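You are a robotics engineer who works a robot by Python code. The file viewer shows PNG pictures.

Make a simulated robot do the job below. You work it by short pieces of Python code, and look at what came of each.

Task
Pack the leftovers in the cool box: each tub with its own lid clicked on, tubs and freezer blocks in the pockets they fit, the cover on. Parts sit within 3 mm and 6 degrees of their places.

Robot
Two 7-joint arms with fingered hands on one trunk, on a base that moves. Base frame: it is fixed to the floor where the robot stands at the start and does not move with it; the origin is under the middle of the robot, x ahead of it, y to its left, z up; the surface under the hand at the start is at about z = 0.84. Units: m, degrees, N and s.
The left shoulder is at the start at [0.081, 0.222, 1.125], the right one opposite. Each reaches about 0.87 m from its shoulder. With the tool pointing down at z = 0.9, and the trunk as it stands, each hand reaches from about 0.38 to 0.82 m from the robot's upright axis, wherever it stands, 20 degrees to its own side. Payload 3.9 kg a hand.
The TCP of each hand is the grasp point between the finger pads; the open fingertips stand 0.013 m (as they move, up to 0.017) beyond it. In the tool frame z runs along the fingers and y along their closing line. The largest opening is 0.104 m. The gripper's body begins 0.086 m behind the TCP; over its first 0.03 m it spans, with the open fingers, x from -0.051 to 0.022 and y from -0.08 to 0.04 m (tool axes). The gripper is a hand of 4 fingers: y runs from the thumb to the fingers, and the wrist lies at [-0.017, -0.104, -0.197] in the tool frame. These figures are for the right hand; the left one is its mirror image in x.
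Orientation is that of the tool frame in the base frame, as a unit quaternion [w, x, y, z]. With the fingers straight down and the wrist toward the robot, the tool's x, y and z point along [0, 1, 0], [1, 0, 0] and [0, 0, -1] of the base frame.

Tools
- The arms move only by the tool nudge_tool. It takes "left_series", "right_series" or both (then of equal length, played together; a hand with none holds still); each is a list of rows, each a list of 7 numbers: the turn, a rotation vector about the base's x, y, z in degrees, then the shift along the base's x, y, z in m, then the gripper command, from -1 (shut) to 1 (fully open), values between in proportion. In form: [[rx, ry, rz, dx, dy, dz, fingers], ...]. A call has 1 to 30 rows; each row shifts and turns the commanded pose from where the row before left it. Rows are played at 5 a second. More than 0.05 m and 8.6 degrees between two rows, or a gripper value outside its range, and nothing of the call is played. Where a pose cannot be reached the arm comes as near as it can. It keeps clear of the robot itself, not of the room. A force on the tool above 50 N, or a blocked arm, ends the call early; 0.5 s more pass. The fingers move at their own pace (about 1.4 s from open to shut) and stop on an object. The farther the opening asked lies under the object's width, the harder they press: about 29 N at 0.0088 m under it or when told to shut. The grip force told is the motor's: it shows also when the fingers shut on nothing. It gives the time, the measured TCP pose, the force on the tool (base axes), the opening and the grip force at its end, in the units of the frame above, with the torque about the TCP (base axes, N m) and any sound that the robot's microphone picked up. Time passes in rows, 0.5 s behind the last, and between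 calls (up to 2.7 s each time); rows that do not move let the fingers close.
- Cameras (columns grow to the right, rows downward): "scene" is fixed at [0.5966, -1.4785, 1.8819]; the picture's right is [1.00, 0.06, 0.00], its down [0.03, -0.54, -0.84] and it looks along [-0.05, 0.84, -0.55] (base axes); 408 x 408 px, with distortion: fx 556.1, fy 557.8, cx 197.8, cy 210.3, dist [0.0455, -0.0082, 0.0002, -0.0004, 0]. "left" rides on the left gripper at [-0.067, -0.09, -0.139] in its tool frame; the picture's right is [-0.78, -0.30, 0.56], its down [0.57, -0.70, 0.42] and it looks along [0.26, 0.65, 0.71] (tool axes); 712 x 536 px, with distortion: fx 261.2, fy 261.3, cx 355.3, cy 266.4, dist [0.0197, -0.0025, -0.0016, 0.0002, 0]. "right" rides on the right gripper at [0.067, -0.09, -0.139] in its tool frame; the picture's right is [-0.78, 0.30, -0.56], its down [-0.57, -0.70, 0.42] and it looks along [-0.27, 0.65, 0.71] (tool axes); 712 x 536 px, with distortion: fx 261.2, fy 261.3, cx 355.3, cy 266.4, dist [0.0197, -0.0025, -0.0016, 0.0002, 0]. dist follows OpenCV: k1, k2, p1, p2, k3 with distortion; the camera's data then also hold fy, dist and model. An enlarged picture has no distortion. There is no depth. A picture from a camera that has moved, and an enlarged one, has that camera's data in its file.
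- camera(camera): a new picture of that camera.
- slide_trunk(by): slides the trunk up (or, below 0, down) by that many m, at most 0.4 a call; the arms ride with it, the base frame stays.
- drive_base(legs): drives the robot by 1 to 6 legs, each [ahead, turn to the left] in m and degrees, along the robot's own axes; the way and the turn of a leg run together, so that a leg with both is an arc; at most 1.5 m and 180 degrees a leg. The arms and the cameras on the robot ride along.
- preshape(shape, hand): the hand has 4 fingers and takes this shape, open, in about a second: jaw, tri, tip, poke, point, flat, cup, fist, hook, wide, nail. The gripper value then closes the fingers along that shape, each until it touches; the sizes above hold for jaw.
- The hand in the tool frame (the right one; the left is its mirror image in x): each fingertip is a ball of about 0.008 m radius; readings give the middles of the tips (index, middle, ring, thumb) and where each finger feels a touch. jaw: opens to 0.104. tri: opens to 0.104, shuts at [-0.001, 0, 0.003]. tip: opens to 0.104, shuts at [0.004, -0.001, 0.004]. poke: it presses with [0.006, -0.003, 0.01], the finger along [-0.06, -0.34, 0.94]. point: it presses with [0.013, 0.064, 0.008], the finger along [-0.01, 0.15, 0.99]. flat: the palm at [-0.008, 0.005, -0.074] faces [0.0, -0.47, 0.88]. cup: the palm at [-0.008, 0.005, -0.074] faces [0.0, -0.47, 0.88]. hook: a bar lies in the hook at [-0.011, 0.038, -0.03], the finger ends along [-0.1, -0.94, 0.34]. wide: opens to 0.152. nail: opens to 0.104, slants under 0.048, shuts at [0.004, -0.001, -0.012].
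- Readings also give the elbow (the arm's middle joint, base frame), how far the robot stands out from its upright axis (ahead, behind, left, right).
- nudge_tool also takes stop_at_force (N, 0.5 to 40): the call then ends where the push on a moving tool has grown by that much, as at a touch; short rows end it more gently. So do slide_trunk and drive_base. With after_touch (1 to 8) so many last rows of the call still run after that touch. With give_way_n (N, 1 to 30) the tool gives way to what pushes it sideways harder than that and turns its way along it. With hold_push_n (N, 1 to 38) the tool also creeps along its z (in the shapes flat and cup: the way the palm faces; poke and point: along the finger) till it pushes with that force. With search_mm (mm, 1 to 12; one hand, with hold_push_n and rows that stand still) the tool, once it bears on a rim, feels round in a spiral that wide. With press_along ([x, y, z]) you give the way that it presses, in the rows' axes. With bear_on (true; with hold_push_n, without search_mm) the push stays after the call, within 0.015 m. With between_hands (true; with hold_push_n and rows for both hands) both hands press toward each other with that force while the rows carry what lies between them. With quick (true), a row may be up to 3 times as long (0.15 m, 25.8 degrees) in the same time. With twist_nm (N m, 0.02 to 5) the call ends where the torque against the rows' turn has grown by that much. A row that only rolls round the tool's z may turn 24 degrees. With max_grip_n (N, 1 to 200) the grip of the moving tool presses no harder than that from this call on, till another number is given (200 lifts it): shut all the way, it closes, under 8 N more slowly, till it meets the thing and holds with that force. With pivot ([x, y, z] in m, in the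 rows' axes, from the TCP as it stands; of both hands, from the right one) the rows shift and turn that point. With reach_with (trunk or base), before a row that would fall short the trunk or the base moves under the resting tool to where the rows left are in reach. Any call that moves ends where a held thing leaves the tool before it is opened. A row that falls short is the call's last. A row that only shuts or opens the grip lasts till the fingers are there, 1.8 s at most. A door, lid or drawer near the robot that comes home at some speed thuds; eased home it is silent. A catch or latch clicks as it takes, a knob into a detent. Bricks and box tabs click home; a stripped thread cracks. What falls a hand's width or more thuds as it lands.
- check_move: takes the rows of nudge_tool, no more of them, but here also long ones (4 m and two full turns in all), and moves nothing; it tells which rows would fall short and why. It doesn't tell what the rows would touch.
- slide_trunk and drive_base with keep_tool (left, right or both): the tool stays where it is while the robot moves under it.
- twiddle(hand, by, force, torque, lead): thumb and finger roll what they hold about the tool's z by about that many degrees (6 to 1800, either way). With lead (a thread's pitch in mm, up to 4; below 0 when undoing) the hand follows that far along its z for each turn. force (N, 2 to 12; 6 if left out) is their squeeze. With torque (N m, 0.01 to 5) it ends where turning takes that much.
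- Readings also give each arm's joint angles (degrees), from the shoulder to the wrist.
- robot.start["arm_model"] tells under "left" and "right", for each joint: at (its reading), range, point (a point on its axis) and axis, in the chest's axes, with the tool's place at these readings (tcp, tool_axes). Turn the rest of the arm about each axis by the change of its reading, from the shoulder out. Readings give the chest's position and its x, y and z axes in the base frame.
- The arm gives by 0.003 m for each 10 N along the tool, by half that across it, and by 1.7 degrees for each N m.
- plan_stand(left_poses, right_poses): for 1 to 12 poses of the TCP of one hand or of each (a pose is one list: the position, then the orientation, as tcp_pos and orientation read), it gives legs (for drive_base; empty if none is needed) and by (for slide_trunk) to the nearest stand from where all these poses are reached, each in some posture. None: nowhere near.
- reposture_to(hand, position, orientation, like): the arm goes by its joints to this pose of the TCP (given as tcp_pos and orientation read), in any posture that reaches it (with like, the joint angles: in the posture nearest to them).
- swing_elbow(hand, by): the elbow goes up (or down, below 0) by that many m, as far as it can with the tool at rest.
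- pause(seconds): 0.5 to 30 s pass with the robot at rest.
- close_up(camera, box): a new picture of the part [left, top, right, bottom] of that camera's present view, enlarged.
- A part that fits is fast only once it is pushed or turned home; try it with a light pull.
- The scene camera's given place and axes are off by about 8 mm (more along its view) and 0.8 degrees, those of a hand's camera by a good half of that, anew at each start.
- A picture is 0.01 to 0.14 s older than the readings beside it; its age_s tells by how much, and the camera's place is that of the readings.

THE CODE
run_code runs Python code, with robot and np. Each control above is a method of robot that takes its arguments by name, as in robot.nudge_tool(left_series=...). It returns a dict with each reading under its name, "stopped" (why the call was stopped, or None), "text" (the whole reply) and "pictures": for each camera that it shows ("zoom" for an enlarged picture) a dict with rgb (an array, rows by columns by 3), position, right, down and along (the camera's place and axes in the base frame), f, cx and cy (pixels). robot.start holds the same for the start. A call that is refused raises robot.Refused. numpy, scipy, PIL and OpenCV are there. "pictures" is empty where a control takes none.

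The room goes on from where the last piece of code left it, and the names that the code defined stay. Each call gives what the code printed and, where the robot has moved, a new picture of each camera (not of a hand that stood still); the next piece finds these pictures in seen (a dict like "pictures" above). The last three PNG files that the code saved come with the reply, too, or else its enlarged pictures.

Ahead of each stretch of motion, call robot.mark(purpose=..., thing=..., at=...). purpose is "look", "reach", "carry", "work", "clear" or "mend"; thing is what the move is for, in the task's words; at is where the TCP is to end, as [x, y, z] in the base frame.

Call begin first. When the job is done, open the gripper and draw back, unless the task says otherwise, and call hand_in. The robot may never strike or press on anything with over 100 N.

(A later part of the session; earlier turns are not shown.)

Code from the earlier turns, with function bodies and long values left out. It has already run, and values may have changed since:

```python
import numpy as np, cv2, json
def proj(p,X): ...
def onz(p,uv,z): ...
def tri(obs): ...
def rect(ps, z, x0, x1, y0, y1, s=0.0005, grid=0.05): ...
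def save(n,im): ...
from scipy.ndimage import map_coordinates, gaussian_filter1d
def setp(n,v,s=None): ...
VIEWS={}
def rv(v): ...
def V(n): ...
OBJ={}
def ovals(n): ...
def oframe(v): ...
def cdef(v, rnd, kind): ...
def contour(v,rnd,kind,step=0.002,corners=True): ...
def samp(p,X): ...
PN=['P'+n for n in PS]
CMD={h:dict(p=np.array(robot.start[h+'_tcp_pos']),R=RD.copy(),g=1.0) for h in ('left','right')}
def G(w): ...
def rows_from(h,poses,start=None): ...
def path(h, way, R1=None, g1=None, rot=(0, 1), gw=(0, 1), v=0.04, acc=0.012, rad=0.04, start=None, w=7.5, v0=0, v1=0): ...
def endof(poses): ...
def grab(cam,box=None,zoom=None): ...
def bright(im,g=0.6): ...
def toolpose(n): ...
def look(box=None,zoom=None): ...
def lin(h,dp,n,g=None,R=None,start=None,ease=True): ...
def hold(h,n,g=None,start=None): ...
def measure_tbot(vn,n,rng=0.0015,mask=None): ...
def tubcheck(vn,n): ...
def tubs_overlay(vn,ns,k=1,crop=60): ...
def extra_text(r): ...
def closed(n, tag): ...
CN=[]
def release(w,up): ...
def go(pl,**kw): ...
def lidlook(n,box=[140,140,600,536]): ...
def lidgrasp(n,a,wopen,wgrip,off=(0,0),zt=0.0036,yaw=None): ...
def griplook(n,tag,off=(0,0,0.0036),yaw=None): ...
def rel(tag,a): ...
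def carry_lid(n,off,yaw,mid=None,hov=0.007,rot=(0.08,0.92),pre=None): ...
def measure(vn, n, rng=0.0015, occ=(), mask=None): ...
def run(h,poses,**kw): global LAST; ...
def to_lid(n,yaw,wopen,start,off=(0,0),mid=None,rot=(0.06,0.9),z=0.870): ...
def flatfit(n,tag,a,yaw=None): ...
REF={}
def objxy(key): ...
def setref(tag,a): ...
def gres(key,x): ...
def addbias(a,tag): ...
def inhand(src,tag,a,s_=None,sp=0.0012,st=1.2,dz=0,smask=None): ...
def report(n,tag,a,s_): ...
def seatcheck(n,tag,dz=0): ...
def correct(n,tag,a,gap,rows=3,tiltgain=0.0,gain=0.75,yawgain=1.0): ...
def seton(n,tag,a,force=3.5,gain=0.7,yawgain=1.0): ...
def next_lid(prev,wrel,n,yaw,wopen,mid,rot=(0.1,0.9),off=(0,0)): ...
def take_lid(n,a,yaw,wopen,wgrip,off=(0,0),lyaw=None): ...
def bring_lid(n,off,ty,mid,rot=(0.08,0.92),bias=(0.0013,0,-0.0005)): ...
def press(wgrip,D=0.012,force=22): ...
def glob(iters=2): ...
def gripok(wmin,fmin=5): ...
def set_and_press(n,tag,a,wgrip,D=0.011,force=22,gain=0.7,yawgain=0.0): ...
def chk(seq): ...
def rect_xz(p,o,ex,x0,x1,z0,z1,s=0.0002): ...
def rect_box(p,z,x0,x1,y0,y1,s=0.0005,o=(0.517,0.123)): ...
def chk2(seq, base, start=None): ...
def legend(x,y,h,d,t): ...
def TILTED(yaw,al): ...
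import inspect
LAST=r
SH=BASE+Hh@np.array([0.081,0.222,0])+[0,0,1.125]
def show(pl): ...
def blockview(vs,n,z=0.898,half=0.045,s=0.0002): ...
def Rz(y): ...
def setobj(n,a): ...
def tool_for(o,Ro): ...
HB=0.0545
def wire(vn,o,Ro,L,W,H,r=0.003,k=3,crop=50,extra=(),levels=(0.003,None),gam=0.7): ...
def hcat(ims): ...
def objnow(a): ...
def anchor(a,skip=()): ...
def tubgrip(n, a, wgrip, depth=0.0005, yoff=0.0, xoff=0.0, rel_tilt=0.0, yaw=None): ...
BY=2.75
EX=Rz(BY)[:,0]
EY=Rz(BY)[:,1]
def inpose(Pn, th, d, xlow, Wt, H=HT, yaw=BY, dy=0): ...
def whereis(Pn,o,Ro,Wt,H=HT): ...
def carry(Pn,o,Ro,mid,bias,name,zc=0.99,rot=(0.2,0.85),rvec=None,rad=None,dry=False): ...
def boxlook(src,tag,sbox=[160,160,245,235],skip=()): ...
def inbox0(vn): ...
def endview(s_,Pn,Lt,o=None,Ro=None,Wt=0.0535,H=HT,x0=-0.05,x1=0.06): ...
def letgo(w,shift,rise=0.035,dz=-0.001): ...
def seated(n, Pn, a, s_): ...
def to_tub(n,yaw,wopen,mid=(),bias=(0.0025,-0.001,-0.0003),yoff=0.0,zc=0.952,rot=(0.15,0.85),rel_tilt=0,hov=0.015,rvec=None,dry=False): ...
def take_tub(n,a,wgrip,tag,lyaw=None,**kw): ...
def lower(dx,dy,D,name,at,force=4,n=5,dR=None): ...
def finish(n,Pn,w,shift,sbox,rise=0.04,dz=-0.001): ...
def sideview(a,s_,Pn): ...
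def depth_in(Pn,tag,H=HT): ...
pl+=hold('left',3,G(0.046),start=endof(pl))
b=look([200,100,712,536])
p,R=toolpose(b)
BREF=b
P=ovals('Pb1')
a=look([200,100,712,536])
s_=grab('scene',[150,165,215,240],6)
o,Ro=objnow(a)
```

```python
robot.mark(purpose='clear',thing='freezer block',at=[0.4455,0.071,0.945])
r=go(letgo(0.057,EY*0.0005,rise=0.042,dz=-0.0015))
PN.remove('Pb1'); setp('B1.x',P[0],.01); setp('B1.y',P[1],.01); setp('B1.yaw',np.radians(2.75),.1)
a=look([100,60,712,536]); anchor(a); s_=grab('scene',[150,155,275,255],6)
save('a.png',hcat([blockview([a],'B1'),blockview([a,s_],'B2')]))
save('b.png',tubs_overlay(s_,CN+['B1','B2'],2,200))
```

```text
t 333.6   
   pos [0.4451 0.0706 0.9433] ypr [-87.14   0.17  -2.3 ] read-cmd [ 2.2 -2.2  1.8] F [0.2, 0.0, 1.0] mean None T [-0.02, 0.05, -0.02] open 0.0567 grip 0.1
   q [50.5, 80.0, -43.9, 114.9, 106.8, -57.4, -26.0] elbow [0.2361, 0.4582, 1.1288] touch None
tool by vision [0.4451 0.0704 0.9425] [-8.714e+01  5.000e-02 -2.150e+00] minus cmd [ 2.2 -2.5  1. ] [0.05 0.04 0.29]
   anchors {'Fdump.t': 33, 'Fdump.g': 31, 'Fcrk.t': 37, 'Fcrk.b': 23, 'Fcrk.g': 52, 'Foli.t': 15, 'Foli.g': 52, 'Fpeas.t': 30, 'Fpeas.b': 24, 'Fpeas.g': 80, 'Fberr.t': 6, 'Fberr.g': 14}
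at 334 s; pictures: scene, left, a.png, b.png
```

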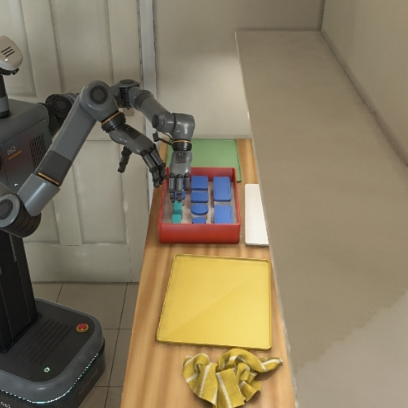

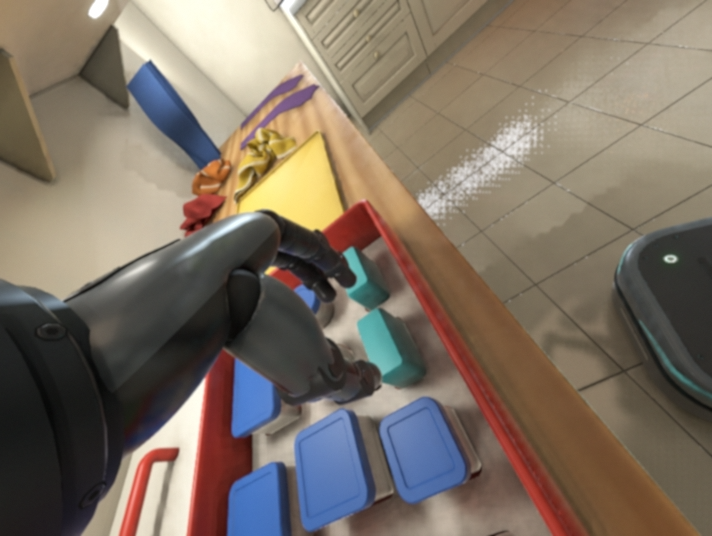

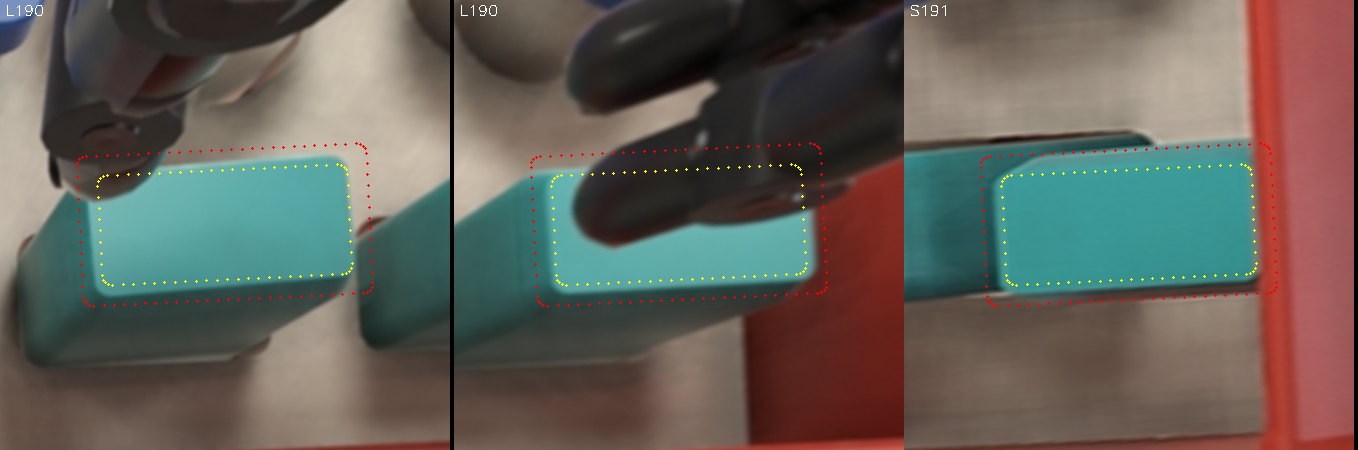

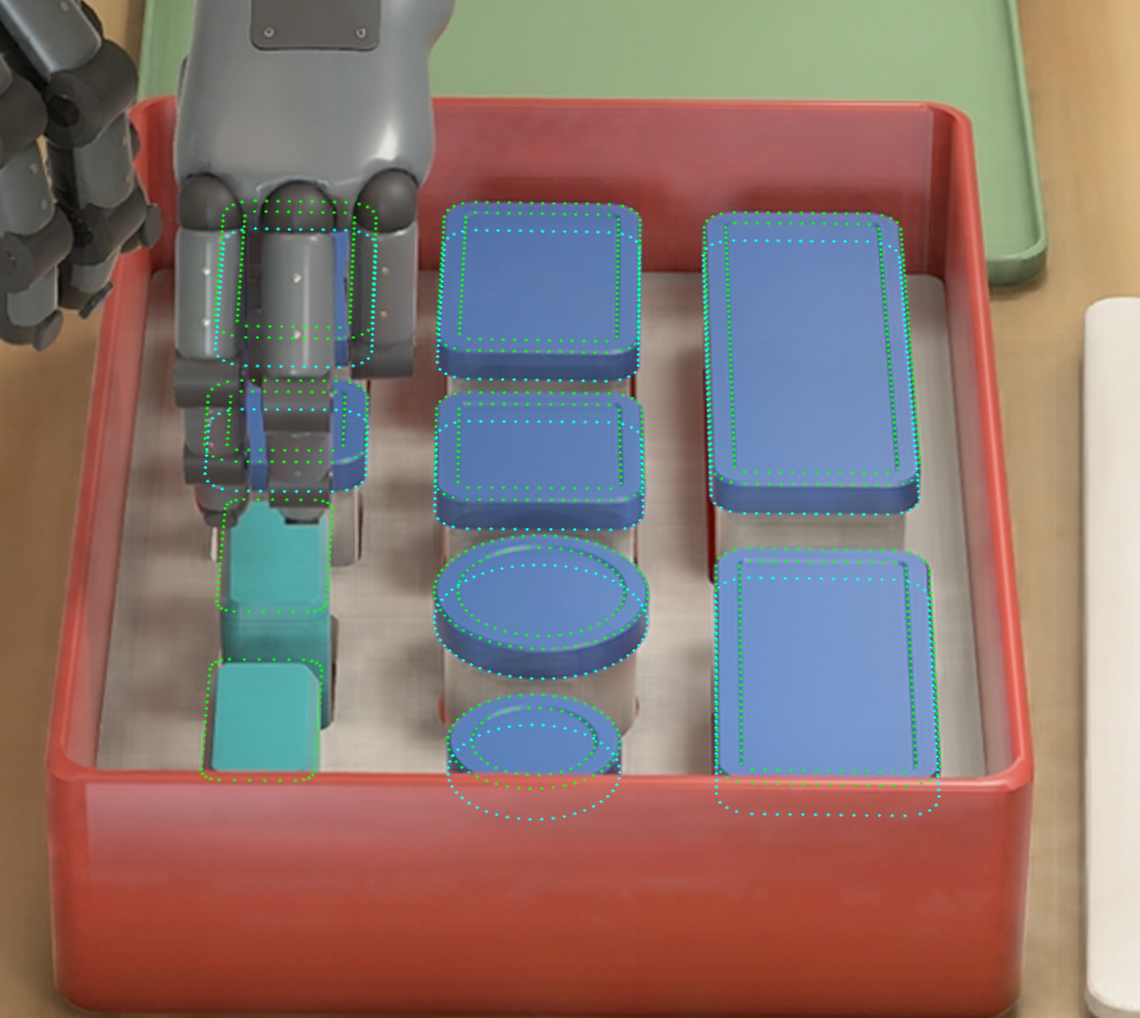

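```python
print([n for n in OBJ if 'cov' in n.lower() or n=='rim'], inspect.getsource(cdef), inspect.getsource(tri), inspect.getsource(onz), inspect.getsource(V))
vs=['L113','L117','L126','L144','L162','L173']
ims=[rect(V(n),0.857,0.63,0.96,-0.10,0.34,s=0.0008) for n in vs]
for im,n in zip(ims,vs): cv2.putText(im,n,(30,60),0,0.6,(0,0,255),2)
save('a.png',np.vstack([np.hstack(ims[:3]),np.hstack(ims[3:])]))
```

```text
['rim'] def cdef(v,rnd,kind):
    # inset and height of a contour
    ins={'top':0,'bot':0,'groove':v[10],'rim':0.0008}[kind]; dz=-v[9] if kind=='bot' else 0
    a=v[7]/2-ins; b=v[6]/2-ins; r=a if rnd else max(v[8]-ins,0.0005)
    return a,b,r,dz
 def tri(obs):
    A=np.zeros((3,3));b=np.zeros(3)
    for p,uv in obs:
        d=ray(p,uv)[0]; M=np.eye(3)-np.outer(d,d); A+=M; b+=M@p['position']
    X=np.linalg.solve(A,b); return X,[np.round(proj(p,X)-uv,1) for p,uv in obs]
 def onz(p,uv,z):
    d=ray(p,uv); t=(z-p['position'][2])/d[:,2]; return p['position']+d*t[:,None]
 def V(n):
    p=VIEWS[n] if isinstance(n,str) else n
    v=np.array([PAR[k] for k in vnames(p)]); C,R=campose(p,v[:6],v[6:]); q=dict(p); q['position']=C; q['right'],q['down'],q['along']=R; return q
at 334 s; pictures: a.png
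```

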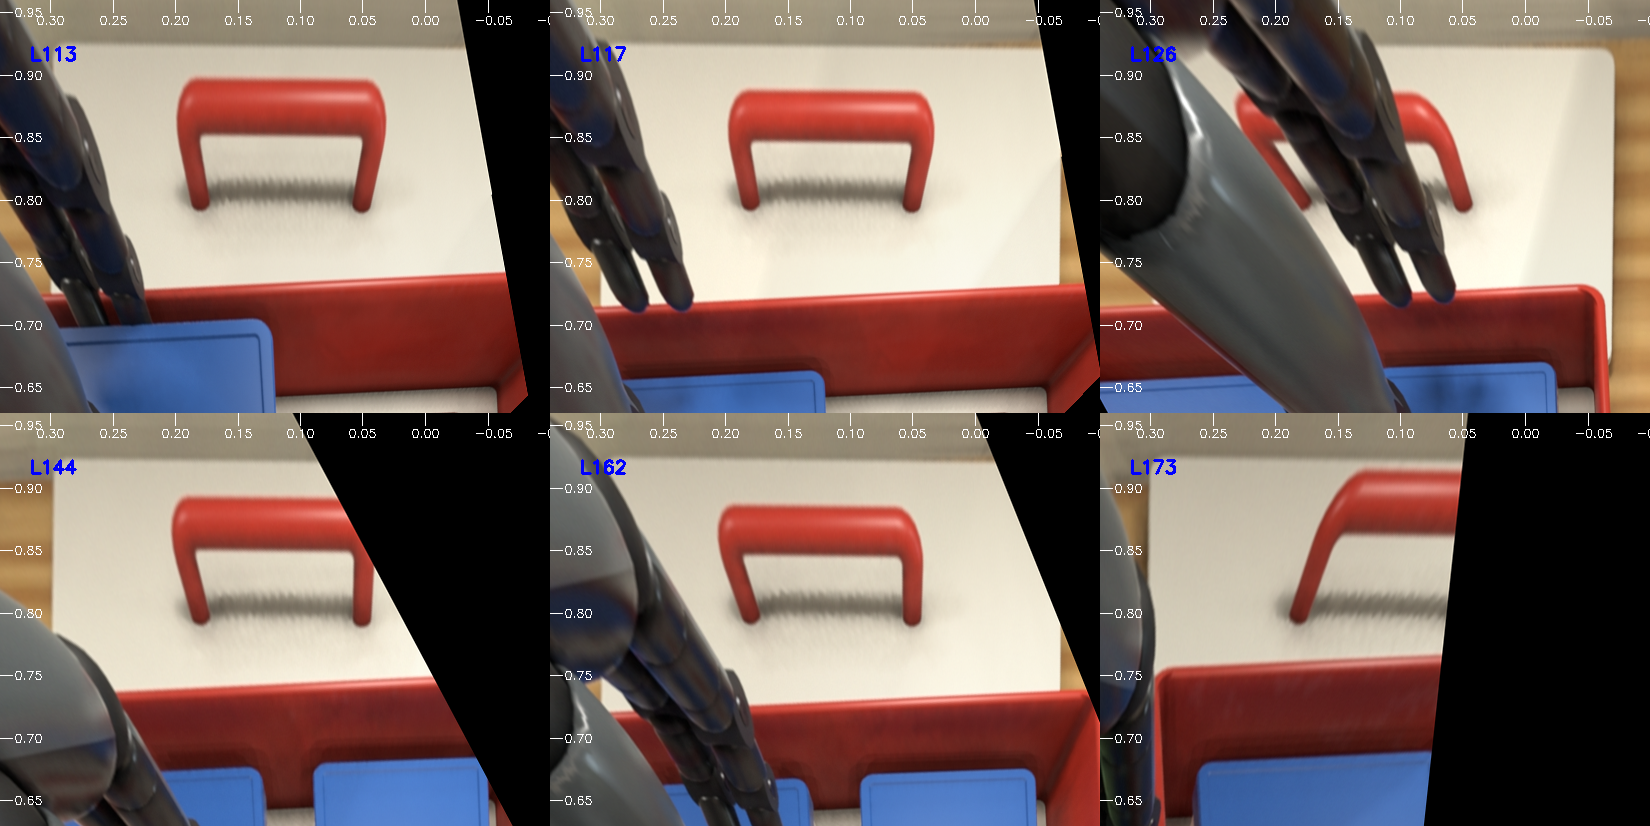

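```python
s_=grab('scene',[225,175,285,255],6)
im=V(s_)['rgb']; save('a.png',cv2.resize(bright(im,0.9),None,fx=2.5,fy=2.5,interpolation=cv2.INTER_CUBIC))
def cropat(vn,X,h=70,k=3):
    p=V(vn); u=proj(p,np.array(X)).astype(int); im=p['rgb'][max(u[1]-h,0):u[1]+h,max(u[0]-h,0):u[0]+h]
    if im.size==0: return np.zeros((10,10,3),np.uint8)
    im=cv2.resize(im,None,fx=k,fy=k,interpolation=cv2.INTER_CUBIC); cv2.putText(im,vn,(5,15),0,0.5,(0,0,255),1); return im
save('b.png',np.vstack([hcat([cropat(n,[0.67,0.30,0.85]) for n in ('L128','L130','L164','L166')]),hcat([cropat(n,[0.67,-0.069,0.85]) for n in ('L102','L106','L176','L180')])]))
```

```text
Traceback (most recent call last):
  File "code135", line 7, in <module>
    save('b.png',np.vstack([hcat([cropat(n,[0.67,0.30,0.85]) for n in ('L128','L130','L164','L166')]),hcat([cropat(n,[0.67,-0.069,0.85]) for n in ('L102','L106','L176','L180')])]))
                 ~~~~~~~~~^^^^^^^^^^^^^^^^^^^^^^^^^^^^^^^^^^^^^^^^^^^^^^^^^^^^^^^^^^^^^^^^^^^^^^^^^^^^^^^^^^^^^^^^^^^^^^^^^^^^^^^^^^^^^^^^^^^^^^^^^^^^^^^^^^^^^^^^^^^^^^^^^^^^^^^^^
ValueError: all the input array dimensions except for the concatenation axis must match exactly, but along dimension 1, the array at index 0 has size 1411 and the array at index 1 has size 1696
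at 334 s; pictures: a.png
```

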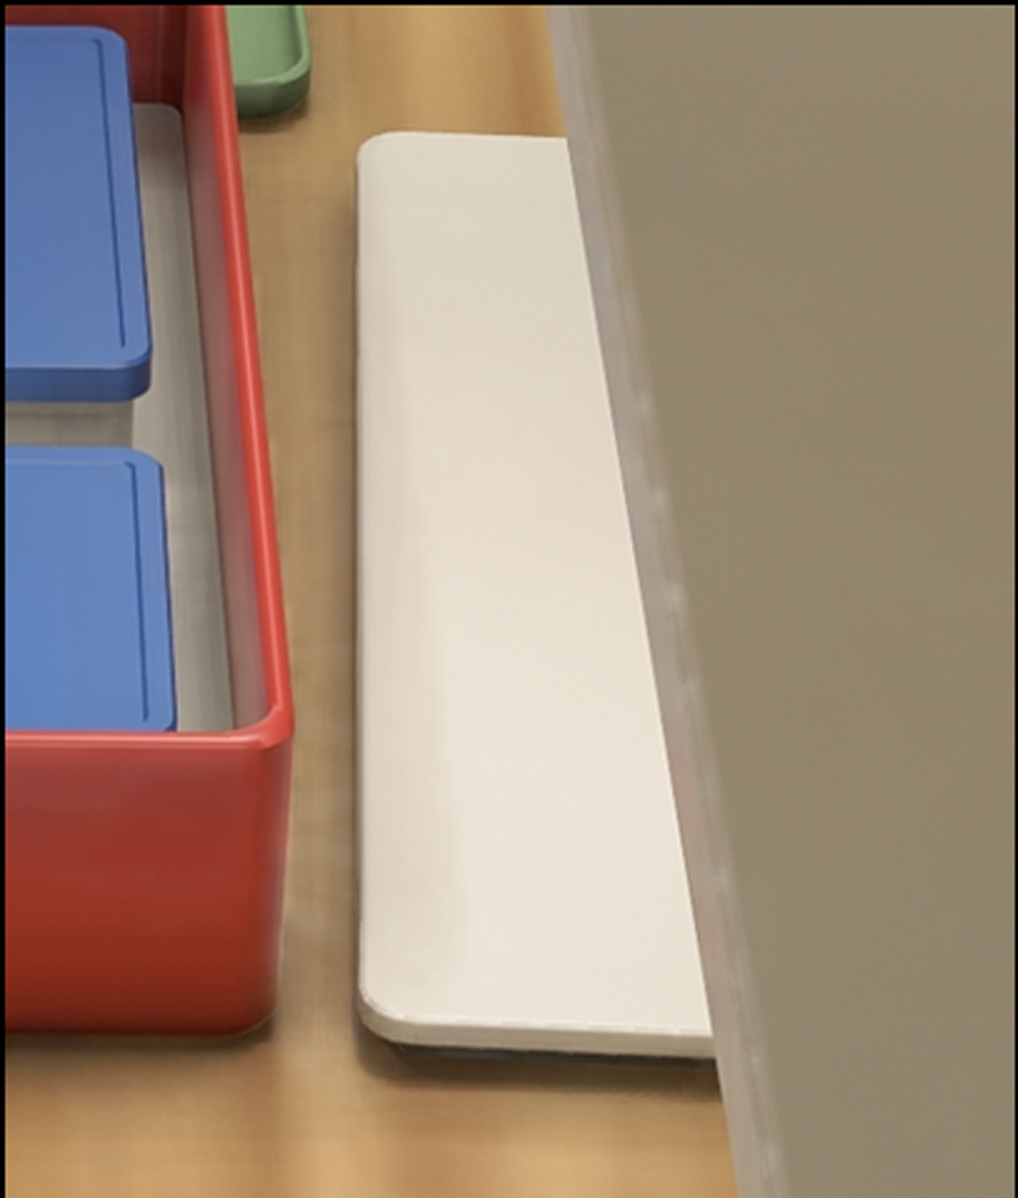

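```python
def vcat(ims):
    w=max(i.shape[1] for i in ims); return np.vstack([np.pad(i,((0,4),(0,w-i.shape[1]),(0,0))) for i in ims])
SCOV=s_
save('b.png',vcat([hcat([cropat(n,[0.67,0.30,0.85]) for n in ('L128','L130','L164','L166')]),hcat([cropat(n,[0.67,-0.069,0.85]) for n in ('L102','L106','L176','L180')])]))
save('a.png',rect_xz(V(s_),[0.67,-0.069,0],[1,0,0],-0.015,0.06,0.83,0.87,s=0.00007))
```

```text
at 334 s; pictures: b.png, a.png
```

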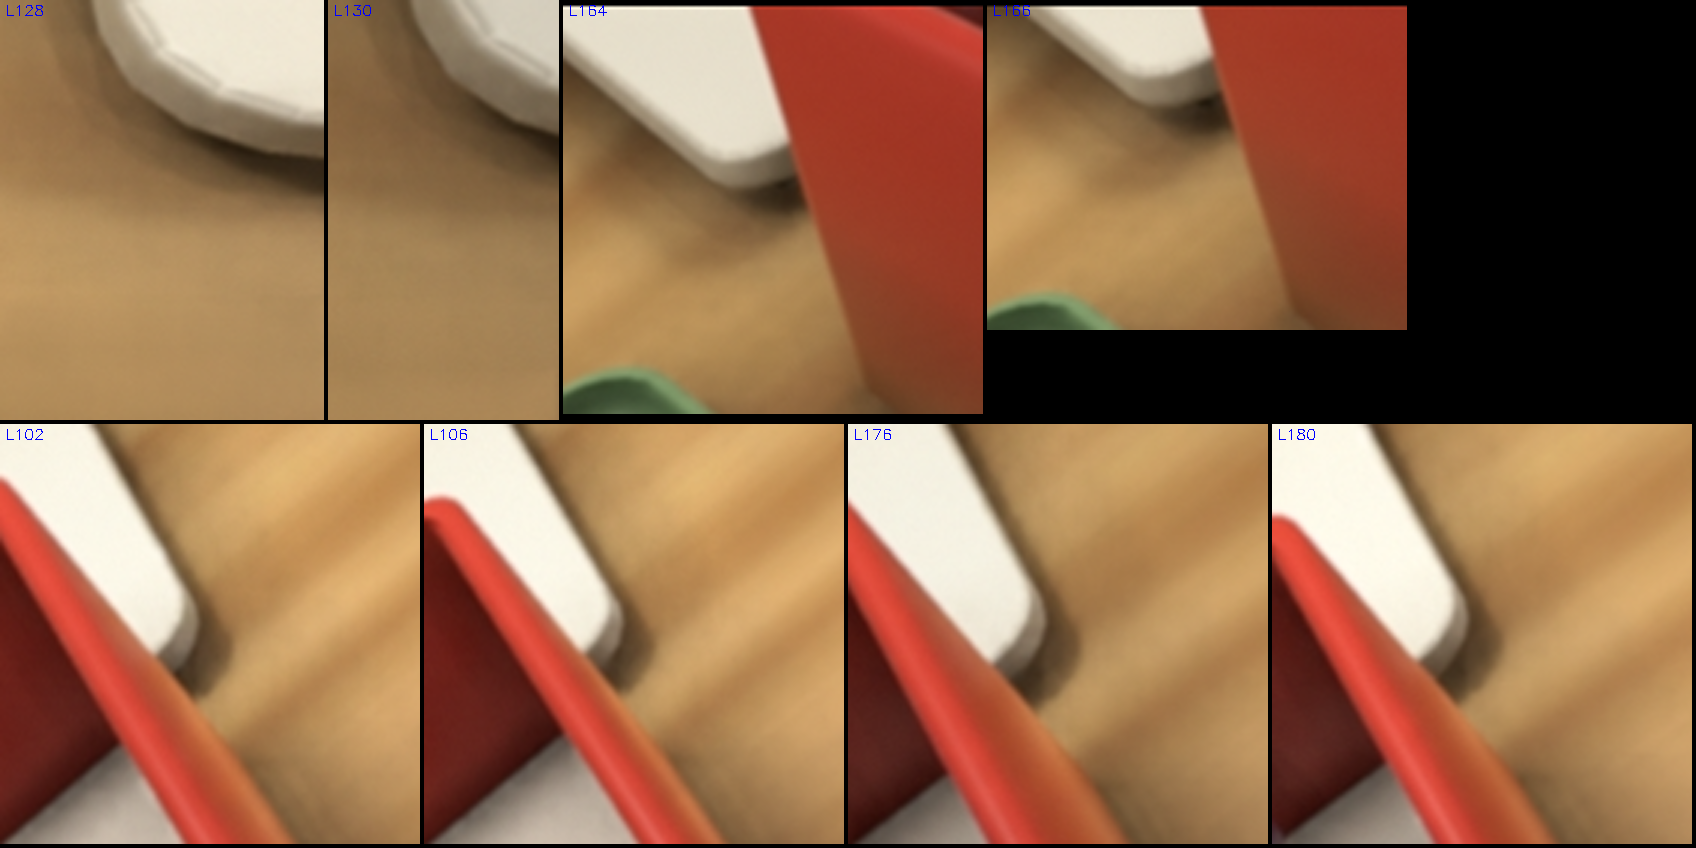

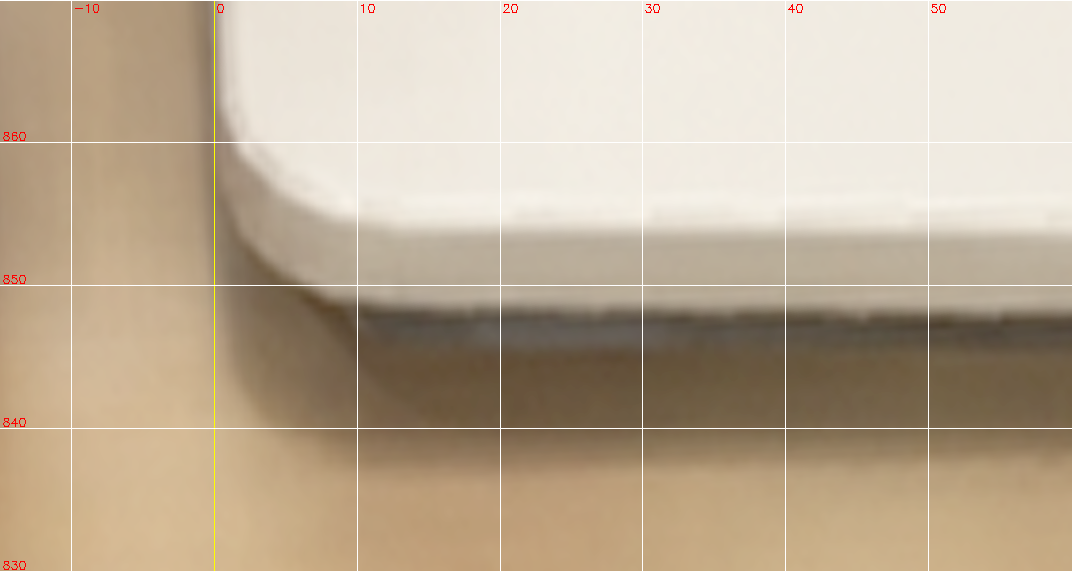

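```python
from scipy.optimize import least_squares
CV=[n for n in VIEWS if n[0]=='L' and 91<=int(n[1:])<=190]
def prof(p,X,N,T,rng,st=0.0002,w=0.0015):
    s=np.arange(-rng,rng+1e-9,st); Gd=X[:,None,None]+N[:,None,None]*s[None,:,None,None]+T[:,None,None]*np.linspace(-w,w,5)[None,None,:,None]
    im,ok=samp(p,Gd); return s,im.mean(2),ok.all((1,2))&(((X-p['position'])@p['along'])>0.03)
def redness(im): return (im[...,0]-im[...,1])/(im[...,0]+im[...,1]+10)
# the bar: a tube along y
def bar_obs(vn,h,ys=np.arange(-0.045,0.046,0.01)):
    p=V(vn); C=p['position']; A=np.array([h[0],h[4],h[1]]); T0=np.array([-np.sin(h[3]),np.cos(h[3]),0]); X=A+ys[:,None]*T0; T=np.tile(T0,(len(ys),1))
    D=X-C; N=np.cross(D,T); N/=np.linalg.norm(N,axis=1,keepdims=True); out=[]
    for sg in (1,-1):
        s,im,ok=prof(p,X+N*sg*h[2],N*sg,T,0.005); ch=redness(im); g=-gaussian_filter1d(ch,2,axis=1,order=1); i=g.argmax(1); k=np.arange(len(X))
        good=ok&(ch[k,np.clip(i-10,0,None)]>0.35)&(ch[k,np.clip(i+10,0,len(s)-1)]<0.1)&(im[k,np.clip(i+10,0,len(s)-1),1]>110)&(i>3)&(i<len(s)-4)
        for j in np.where(good)[0]:
            # half-way crossing of green
            q=X[j]+N[j]*sg*(h[2]+s[i[j]]); out.append((C,(q-C)/np.linalg.norm(q-C)))
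    return out
h=np.array([0.7965,0.886,0.007,np.radians(-0.4),0.116])
for it in range(3):
    obs=sum([bar_obs(n,h) for n in CV],[]); Cs=np.array([o[0] for o in obs]); Ds=np.array([o[1] for o in obs])
    def res(z):
        T0=np.array([-np.sin(z[3]),np.cos(z[3]),0]); Nn=np.cross(Ds,T0); Nn/=np.linalg.norm(Nn,axis=1,keepdims=True)
        return (np.abs(((np.array([z[0],0.116,z[1]])-Cs)*Nn).sum(1))-z[2])*1000
    f=least_squares(res,h[:4],loss='soft_l1',f_scale=0.3); h[:4]=f.x; print(len(obs),h[:3].round(4),np.degrees(h[3]).round(2),np.std(res(f.x)).round(2))
HBAR=h.copy()
ims=[rect(V(n),0.856,0.78,0.82,0.03,0.20,s=0.0002,grid=0.01) for n in ('L113','L117','L162','L144')]
save('a.png',vcat(ims))
```

```text
7 [0.7965 0.886  0.0028] -0.4 0.0
222 [7.985e-01 8.827e-01 2.000e-04] -0.64 0.14
223 [7.989e-01 8.825e-01 2.000e-04] -0.61 0.13
at 334 s; pictures: a.png
```

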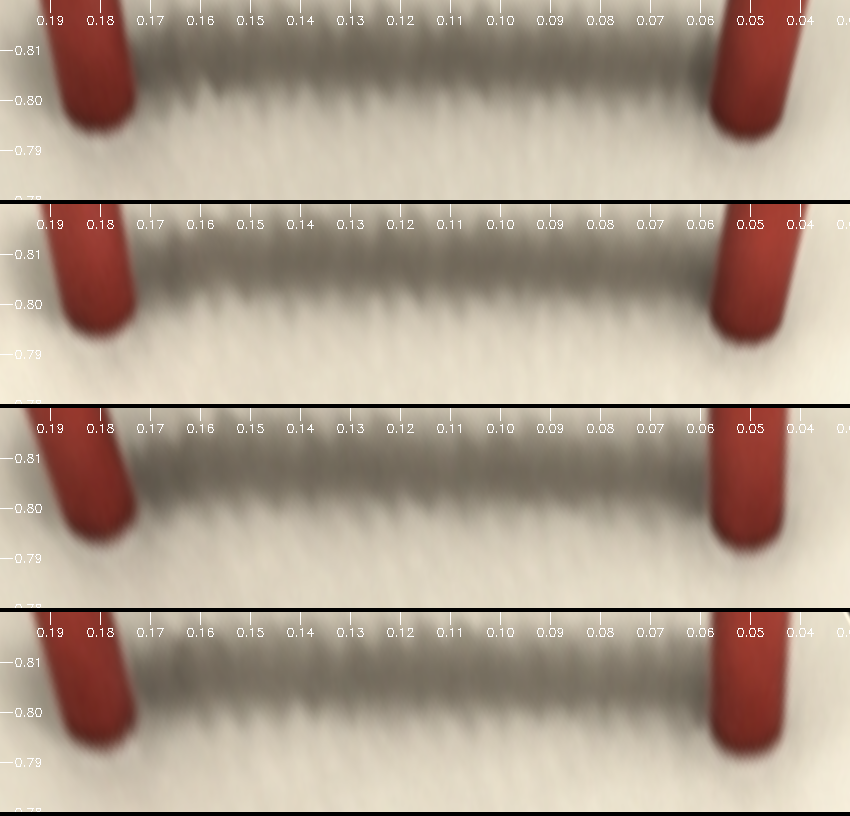

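```python
h=np.array([0.7999,0.8895,0.007,np.radians(-0.6),0.116])
for it in range(3):
    obs=sum([bar_obs(n,h) for n in CV],[]); Cs=np.array([o[0] for o in obs]); Ds=np.array([o[1] for o in obs])
    f=least_squares(res,h[:4],loss='soft_l1',f_scale=0.3); h[:4]=f.x; print(len(obs),h[:3].round(4),np.degrees(h[3]).round(2),np.std(res(f.x)).round(2))
HBAR=h.copy()
# plate: silhouette edges of the top face
def whiteness(im): return im[...,2]
def cov_obs(vn,v,rng=0.004):
    p=V(vn); C=p['position']; X,N=contour(v,False,'top',0.006,corners=False); T=np.cross(N,oframe(v)[1][:,2])
    facing=((C-X)*N).sum(1)/np.linalg.norm(C-X,axis=1)
    s,im,ok=prof(p,X,N,T,rng+0.003); ch=whiteness(im); g=-gaussian_filter1d(ch,2.5,axis=1,order=1); g[:,np.abs(s)>rng]=-1e9; i=g.argmax(1); k=np.arange(len(X))
    ins=im[k,np.clip(i-12,0,None)]; out=im[k,np.clip(i+12,0,len(s)-1)]
    good=ok&(facing<0.0)&(ins.min(1)>160)&(ins[:,0]-ins[:,2]<45)&(g[k,i]>1.5)&(np.abs(s[i])<rng-0.0004)&(redness(out)<0.2)&(out[:,0]>out[:,2]+8)&(out.max(1)>90)
    q=X+N*s[i][:,None]; D=q-C; D/=np.linalg.norm(D,axis=1,keepdims=True)
    return [(C,D[j],vn) for j in np.where(good)[0]]
cv_=np.array([0.7995,0.1154,0.856,np.radians(-0.6),0,0,0.367,0.256,0.012,0.008,0.005])
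for it in range(3):
    obs=sum([cov_obs(n,cv_,0.005 if it==0 else 0.003) for n in CV+[SCOV,'S191']],[]); Cs=np.array([o[0] for o in obs]); Ds=np.array([o[1] for o in obs])
    def res2(z):
        v=cv_.copy(); v[[0,1,2,3,6,7]]=z; t=(v[2]-Cs[:,2])/Ds[:,2]; q=(Cs+Ds*t[:,None]-v[:3])@Rz(np.degrees(v[3]))
        ex=np.abs(q[:,0])-v[7]/2; ey=np.abs(q[:,1])-v[6]/2
        return np.maximum(ex,ey)*1000*np.where(ex>ey,np.abs(Ds[:,2])/np.hypot(Ds[:,2],Ds[:,0]),np.abs(Ds[:,2])/np.hypot(Ds[:,2],Ds[:,1]))
    f=least_squares(res2,cv_[[0,1,2,3,6,7]],loss='soft_l1',f_scale=0.3); cv_[[0,1,2,3,6,7]]=f.x; print(len(obs),cv_[[0,1,2,6,7]].round(4),np.degrees(cv_[3]).round(2),np.std(res2(f.x)).round(2))
t=(cv_[2]-Cs[:,2])/Ds[:,2]; q=(Cs+Ds*t[:,None]-cv_[:3])@Rz(np.degrees(cv_[3])); e=res2(f.x)
for nm,m in (('far',q[:,0]>0.125),('near',q[:,0]<-0.125),('left',q[:,1]>0.18),('right',q[:,1]<-0.18)): print(nm,m.sum(),e[m].mean().round(2) if m.any() else '',sorted({obs[j][2] for j in np.where(m)[0]})[:12])
```

```text
435 [0.8012 0.8893 0.0071] -0.47 0.22
435 [0.8011 0.8893 0.0071] -0.52 0.24
435 [0.8012 0.8892 0.0071] -0.52 0.24
1604 [0.8027 0.1153 0.8547 0.3711 0.2513] -0.57 0.28
1609 [0.6618 0.1167 0.8547 0.3711 0.5332] -0.57 0.25
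1624 [0.4405 0.1189 0.8547 0.3711 0.9757] -0.57 0.25
far 1624 -0.01 ['L102', 'L104', 'L106', 'L113', 'L115', 'L117', 'L119', 'L121', 'L122', 'L124', 'L126', 'L131']
near 0  []
left 322 -0.01 ['L106', 'L113', 'L115', 'L117', 'L131', 'L133', 'L135', 'L140', 'L142', 'L144', 'L149', 'L151']
right 246 -0.01 ['L117', 'L119', 'L121', 'L122', 'L124', 'L126', 'L162', 'L167', 'L169', 'L171']
at 334 s; pictures: none, as the robot has not moved
```

```python
cv_[[0,2,7]]=0.8004,0.8555,0.257; cv_[1]=0.1153; cv_[6]=0.371
AV=[n for n in VIEWS if n[0]=='L' and (int(n[1:])>=91 or int(n[1:]) in (32,34,36,38,40,73,75,77))]
def ins_obs(vn,v,rng):
    p=V(vn); C=p['position']; X,N=contour(v,False,'top',0.006,corners=False); T=np.cross(N,[0,0,1.])
    facing=((C-X)*N).sum(1)/np.linalg.norm(C-X,axis=1)
    s,im,ok=prof(p,X,N,T,rng+0.003); ch=redness(im); g=gaussian_filter1d(ch,2,axis=1,order=1); g[:,np.abs(s)>rng]=-1e9; i=g.argmax(1); k=np.arange(len(X))
    ins=im[k,np.clip(i-10,0,None)]; out=im[k,np.clip(i+10,0,len(s)-1)]
    good=ok&(facing<-0.12)&(redness(ins)<0.17)&(ins[:,0]>=ins[:,2])&(ins.max(1)>75)&(redness(out)>0.33)&(np.abs(s[i])<rng-0.0004)
    # place: half-way in green
    res_=[]
    for j in np.where(good)[0]:
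        gr=im[j,:,1]; lo,hi=max(i[j]-10,0),min(i[j]+10,len(s)-1); m=(gr[lo]+gr[hi])/2; kk=lo+np.argmax(gr[lo:hi+1]<m)
        q=X[j]+N[j]*s[kk]; res_.append((C,(q-C)/np.linalg.norm(q-C),vn))
    return res_
def fitrect(v,obsf,views,free,rngs,label):
    v=v.copy()
    for rng in rngs:
        obs=sum([obsf(n,v,rng) for n in views],[]); Cs=np.array([o[0] for o in obs]); Ds=np.array([o[1] for o in obs])
        def rs(z,full=False):
            u=v.copy(); u[free]=z; o,R=oframe(u); c=(Cs-o)@R; d=Ds@R; q=c-d*(c[:,2]/d[:,2])[:,None]
            ex=np.abs(q[:,0])-u[7]/2; ey=np.abs(q[:,1])-u[6]/2
            e=np.maximum(ex,ey)*1000*np.where(ex>ey,np.abs(d[:,2])/np.hypot(d[:,2],d[:,0]),np.abs(d[:,2])/np.hypot(d[:,2],d[:,1]))
            return (e,q,ex>ey) if full else np.r_[e,(z-v[free])/0.02]
        f=least_squares(rs,v[free],loss='soft_l1',f_scale=0.3); v[free]=f.x
    e,q,isx=rs(f.x,True); print(label,len(obs),'xyz',v[:3].round(4),'LW',v[6:8].round(4),'yaw,tilt',np.degrees(v[3:6]).round(2),'mad',np.median(np.abs(e)).round(2))
    print('   ',{nm:(int(m.sum()),round(float(np.median(e[m])),2)) for nm,m in (('far',isx&(q[:,0]>0)),('near',isx&(q[:,0]<0)),('left',~isx&(q[:,1]>0)),('right',~isx&(q[:,1]<0))) if m.any()})
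    return v
c0=np.array([0.517,0.123,0])+Rz(2.75)@[0.0008,-0.003,0]
bi=np.array([c0[0],c0[1],0.8593,np.radians(2.75),0,0,0.357,0.243,0.012,0.008,0.005])
bi=fitrect(bi,ins_obs,AV+['S191',SCOV],[0,1,3,6,7],(.005,.003,.002),'insert')
def rim_obs(vn,v,rng):
    p=V(vn); C=p['position']; X,N=contour(v,False,'top',0.006,corners=False); T=np.cross(N,[0,0,1.])
    facing=((C-X)*N).sum(1)/np.linalg.norm(C-X,axis=1)
    s,im,ok=prof(p,X,N,T,rng+0.003); ch=redness(im); g=-gaussian_filter1d(ch,2,axis=1,order=1); g[:,np.abs(s)>rng]=-1e9; i=g.argmax(1); k=np.arange(len(X))
    ins=im[k,np.clip(i-10,0,None)]; out=im[k,np.clip(i+10,0,len(s)-1)]
    good=ok&(facing<-0.02)&(redness(ins)>0.33)&(redness(out)<0.17)&(out[:,1]>100)&(out[:,1]>out[:,2])&(np.abs(s[i])<rng-0.0004); res_=[]
    for j in np.where(good)[0]:
        gr=im[j,:,1]; lo,hi=max(i[j]-10,0),min(i[j]+10,len(s)-1); m=(gr[lo]+gr[hi])/2; kk=lo+np.argmax(gr[lo:hi+1]>m)
        q=X[j]+N[j]*s[kk]; res_.append((C,(q-C)/np.linalg.norm(q-C),vn))
    return res_
bo=bi.copy(); bo[[2,6,7]]=0.9165,0.369,0.255
bo=fitrect(bo,rim_obs,AV+['S191',SCOV],[0,1,2,3,6,7],(.005,.003,.002),'rim')
bo2=fitrect(bo,rim_obs,[n for n in AV if int(n[1:])>=150]+['S191',SCOV],[0,1,3],(.003,.002),'rim, late views')
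```

```text
insert 724 xyz [0.5189 0.1191 0.8593] LW [0.3593 0.2435] yaw,tilt [2.78 0.   0.  ] mad 0.01
    {'far': (473, -0.0), 'near': (22, -0.01), 'left': (26, 0.0), 'right': (203, -0.01)}
rim 812 xyz [0.5192 0.119  0.9159] LW [0.3713 0.2551] yaw,tilt [2.76 0.   0.  ] mad 0.12
    {'far': (528, -0.0), 'left': (75, -0.04), 'right': (209, 0.01)}
rim, late views 444 xyz [0.5192 0.119  0.9159] LW [0.3713 0.2551] yaw,tilt [2.76 0.   0.  ] mad 0.11
    {'far': (250, 0.0), 'left': (58, -0.19), 'right': (136, -0.0)}
at 334 s; pictures: none, as the robot has not moved
```

```python
BAR=np.array([0.8005,0.1153,0.8892]); CY=-0.57
for al in (24,27,30,33):
    R1=TILTED(CY,al); tp=BAR-R1@np.array([0.0012,0,0.0018]); R2=Rz(2.77-CY)@R1; te=np.array([0.5189,0.1191,0.958])-R2@np.array([0.0012,0,0.0018])
    g=G(0.04); poses=[(np.array([0.62,0.11,0.97]),TILTED(-20,al*0.7),g),(tp-R1[:,2]*0.03,R1,g),(tp,R1,g),(tp+[0,0,0.095],R1,g),(te+[0,0,0.025],R2,g),(te,R2,g)]
    print(al,[round(float(np.linalg.norm(p+R@[0.017,-0.104,-0.197]-SH)),3) for p,R,_ in poses],(tp+R1@[0.017,-0.104,-0.197]).round(3),(tp+R1@[-0.067,-0.09,-0.139]).round(3))
    print('   ',robot.check_move(left_series=rows_from('left',poses))['text'].split('\nleft fingertips')[0])
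```

```text
24 [0.467, 0.612, 0.627, 0.62, 0.351, 0.352] [0.625 0.133 1.029] [0.66  0.048 0.981]
    every row is in reach
27 [0.462, 0.605, 0.622, 0.613, 0.344, 0.346] [0.618 0.133 1.019] [0.656 0.049 0.974]
    every row is in reach
30 [0.456, 0.598, 0.617, 0.607, 0.339, 0.342] [0.611 0.133 1.009] [0.651 0.049 0.966]
    every row is in reach
33 [0.451, 0.593, 0.613, 0.601, 0.334, 0.338] [0.605 0.133 0.999] [0.648 0.049 0.958]
    every row is in reach
at 334 s; pictures: scene
```

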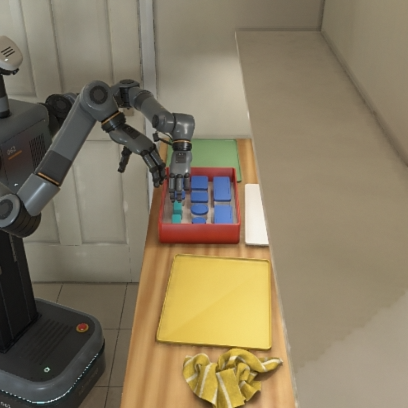

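```python
AL=26; R1=TILTED(CY,AL); tp=BAR-R1@np.array([0.0012,0,0.0018]); BIAS=np.array([0.002,-0.0012,0.0])
pre=tp-R1[:,2]*0.024-BIAS; c=CMD['left']['p']
pl=path('left',[(c[0]+0.02,c[1]+0.003,0.968),(0.72,0.113,0.972),tuple(pre-R1[:,2]*0.035),tuple(pre)],R1,G(0.040),rot=(0.04,0.82),gw=(0.1,0.7),rad=[0.03,0.05,0.02],v=0.04,acc=0.011)
show(pl)
robot.mark(purpose='reach',thing='cover',at=[float(x) for x in tp.round(4)])
r=go(pl)
a=look([100,60,712,536]); anchor(a); s_=grab('scene',[150,130,285,255],5)
p,R=toolpose(a); print('bar in tool',((BAR-p)@R*1000).round(1),LAST['left_fingertips'])
def covdots(vn,v,k=1,bar=True,crop=None,box=False):
    p=V(vn); im=cv2.resize(p['rgb'],None,fx=k,fy=k,interpolation=cv2.INTER_CUBIC); o,Ro=oframe(v); al=[]
    def dots(X,col):
        X=X[((X-p['position'])@p['along'])>0.02]; U=(proj(p,X)+.5)*k-.5; al.append(U)
        for u in U:
            if np.abs(u).max()<1e4: cv2.circle(im,(int(u[0]*8),int(u[1]*8)),8,col,-1,cv2.LINE_AA,3)
    dots(contour(v,False,'top',0.006)[0],(0,0,255)); dots(contour(v,False,'top',0.006)[0]-Ro[:,2]*0.007,(0,200,255))
    if bar:
        X=np.c_[np.zeros(25),np.linspace(-.055,.055,25),np.full(25,0.8892-0.8555)]@Ro.T+o; N=np.cross(X-p['position'],Ro[:,1]); N/=np.linalg.norm(N,axis=1,keepdims=True)
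        dots(X+N*0.0071,(0,255,0)); dots(X-N*0.0071,(0,255,0))
        t=np.linspace(0,2*np.pi,16,endpoint=False)
        for sy in (-1,1): dots(np.c_[0.007*np.cos(t),sy*0.0649+0.007*np.sin(t),np.full(16,0.0005)]@Ro.T+o,(255,255,0))
    if box: dots(contour(bo,False,'top',0.006)[0],(255,255,0))
    return im
cv_[0]=0.8003; cv_[7]=0.2555; cv_[6]=0.3713; cv_[2]=0.855
save('a.png',covdots(a,cv_,box=True)); save('b.png',cv2.resize(V(s_)['rgb'],None,fx=1.5,fy=1.5,interpolation=cv2.INTER_CUBIC))
```

```text
[0.447 0.073 0.946] [-87.43   0.09  -2.2 ] wrist dist 0.447 wrist [0.458 0.185 1.139]
[0.459 0.075 0.958] [-86.25   0.33  -2.46] wrist dist 0.455 wrist [0.467 0.188 1.15 ]
[0.482 0.079 0.967] [-81.14   1.34  -3.69] wrist dist 0.464 wrist [0.476 0.196 1.158]
[0.509 0.082 0.969] [-74.27   2.52  -5.47] wrist dist 0.470 wrist [0.484 0.202 1.155]
[0.532 0.086 0.969] [-67.38   3.49  -7.38] wrist dist 0.472 wrist [0.487 0.206 1.152]
[0.553 0.089 0.969] [-60.5    4.22  -9.4 ] wrist dist 0.473 wrist [0.488 0.207 1.147]
[0.572 0.092 0.97 ] [-53.59   4.71 -11.49] wrist dist 0.474 wrist [0.489 0.206 1.143]
[0.592 0.094 0.97 ] [-46.65   4.93 -13.62] wrist dist 0.476 wrist [0.49  0.202 1.138]
[0.611 0.097 0.97 ] [-39.64   4.89 -15.76] wrist dist 0.479 wrist [0.493 0.195 1.132]
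[0.63  0.1   0.971] [-32.56   4.58 -17.88] wrist dist 0.484 wrist [0.497 0.187 1.127]
[0.651 0.103 0.971] [-25.37   3.98 -19.95] wrist dist 0.492 wrist [0.503 0.177 1.121]
[0.673 0.106 0.971] [-18.06   3.1  -21.93] wrist dist 0.504 wrist [0.513 0.165 1.116]
[0.698 0.11  0.97 ] [-10.62   1.94 -23.79] wrist dist 0.521 wrist [0.528 0.152 1.109]
[0.728 0.113 0.965] [ -3.09   0.53 -25.48] wrist dist 0.547 wrist [0.551 0.138 1.098]
[0.758 0.115 0.951] [ -0.57   0.   -26.  ] wrist dist 0.576 wrist [0.579 0.134 1.083]
[0.777 0.115 0.933] [ -0.57   0.   -26.  ] wrist dist 0.595 wrist [0.597 0.134 1.064]
[0.784 0.115 0.918] [ -0.57   0.   -26.  ] wrist dist 0.605 wrist [0.605 0.134 1.049]
[0.787 0.115 0.912] [ -0.57   0.   -26.  ] wrist dist 0.608 wrist [0.608 0.134 1.044]
t 337.6   
   pos [0.7894 0.1137 0.9121] ypr [ -0.62   0.14 -26.16] read-cmd [ 2.2 -1.7 -0.3] F [-0.3, -0.7, 0.7] mean None T [0.01, 0.0, 0.0] open 0.0402 grip 0.1
   q [59.8, 41.0, -54.5, 50.5, 15.7, -39.9, 67.1] elbow [0.2976, 0.2935, 1.0443] touch None
tool by vision [0.7916 0.1131 0.9121] [ -0.7    0.13 -26.04] minus cmd [ 4.5 -2.4 -0.3] [ 0.11 -0.04 -0.08]
   anchors {}
bar in tool [ 2.3 -2.1 24.4] [[-0.0084, 0.028, 0.0041], [0.011, 0.0283, 0.0042], [0.0294, -0.0064, -0.0544], [0.0007, -0.0292, 0.0026]]
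at 338 s; pictures: scene, left, a.png, b.png
```

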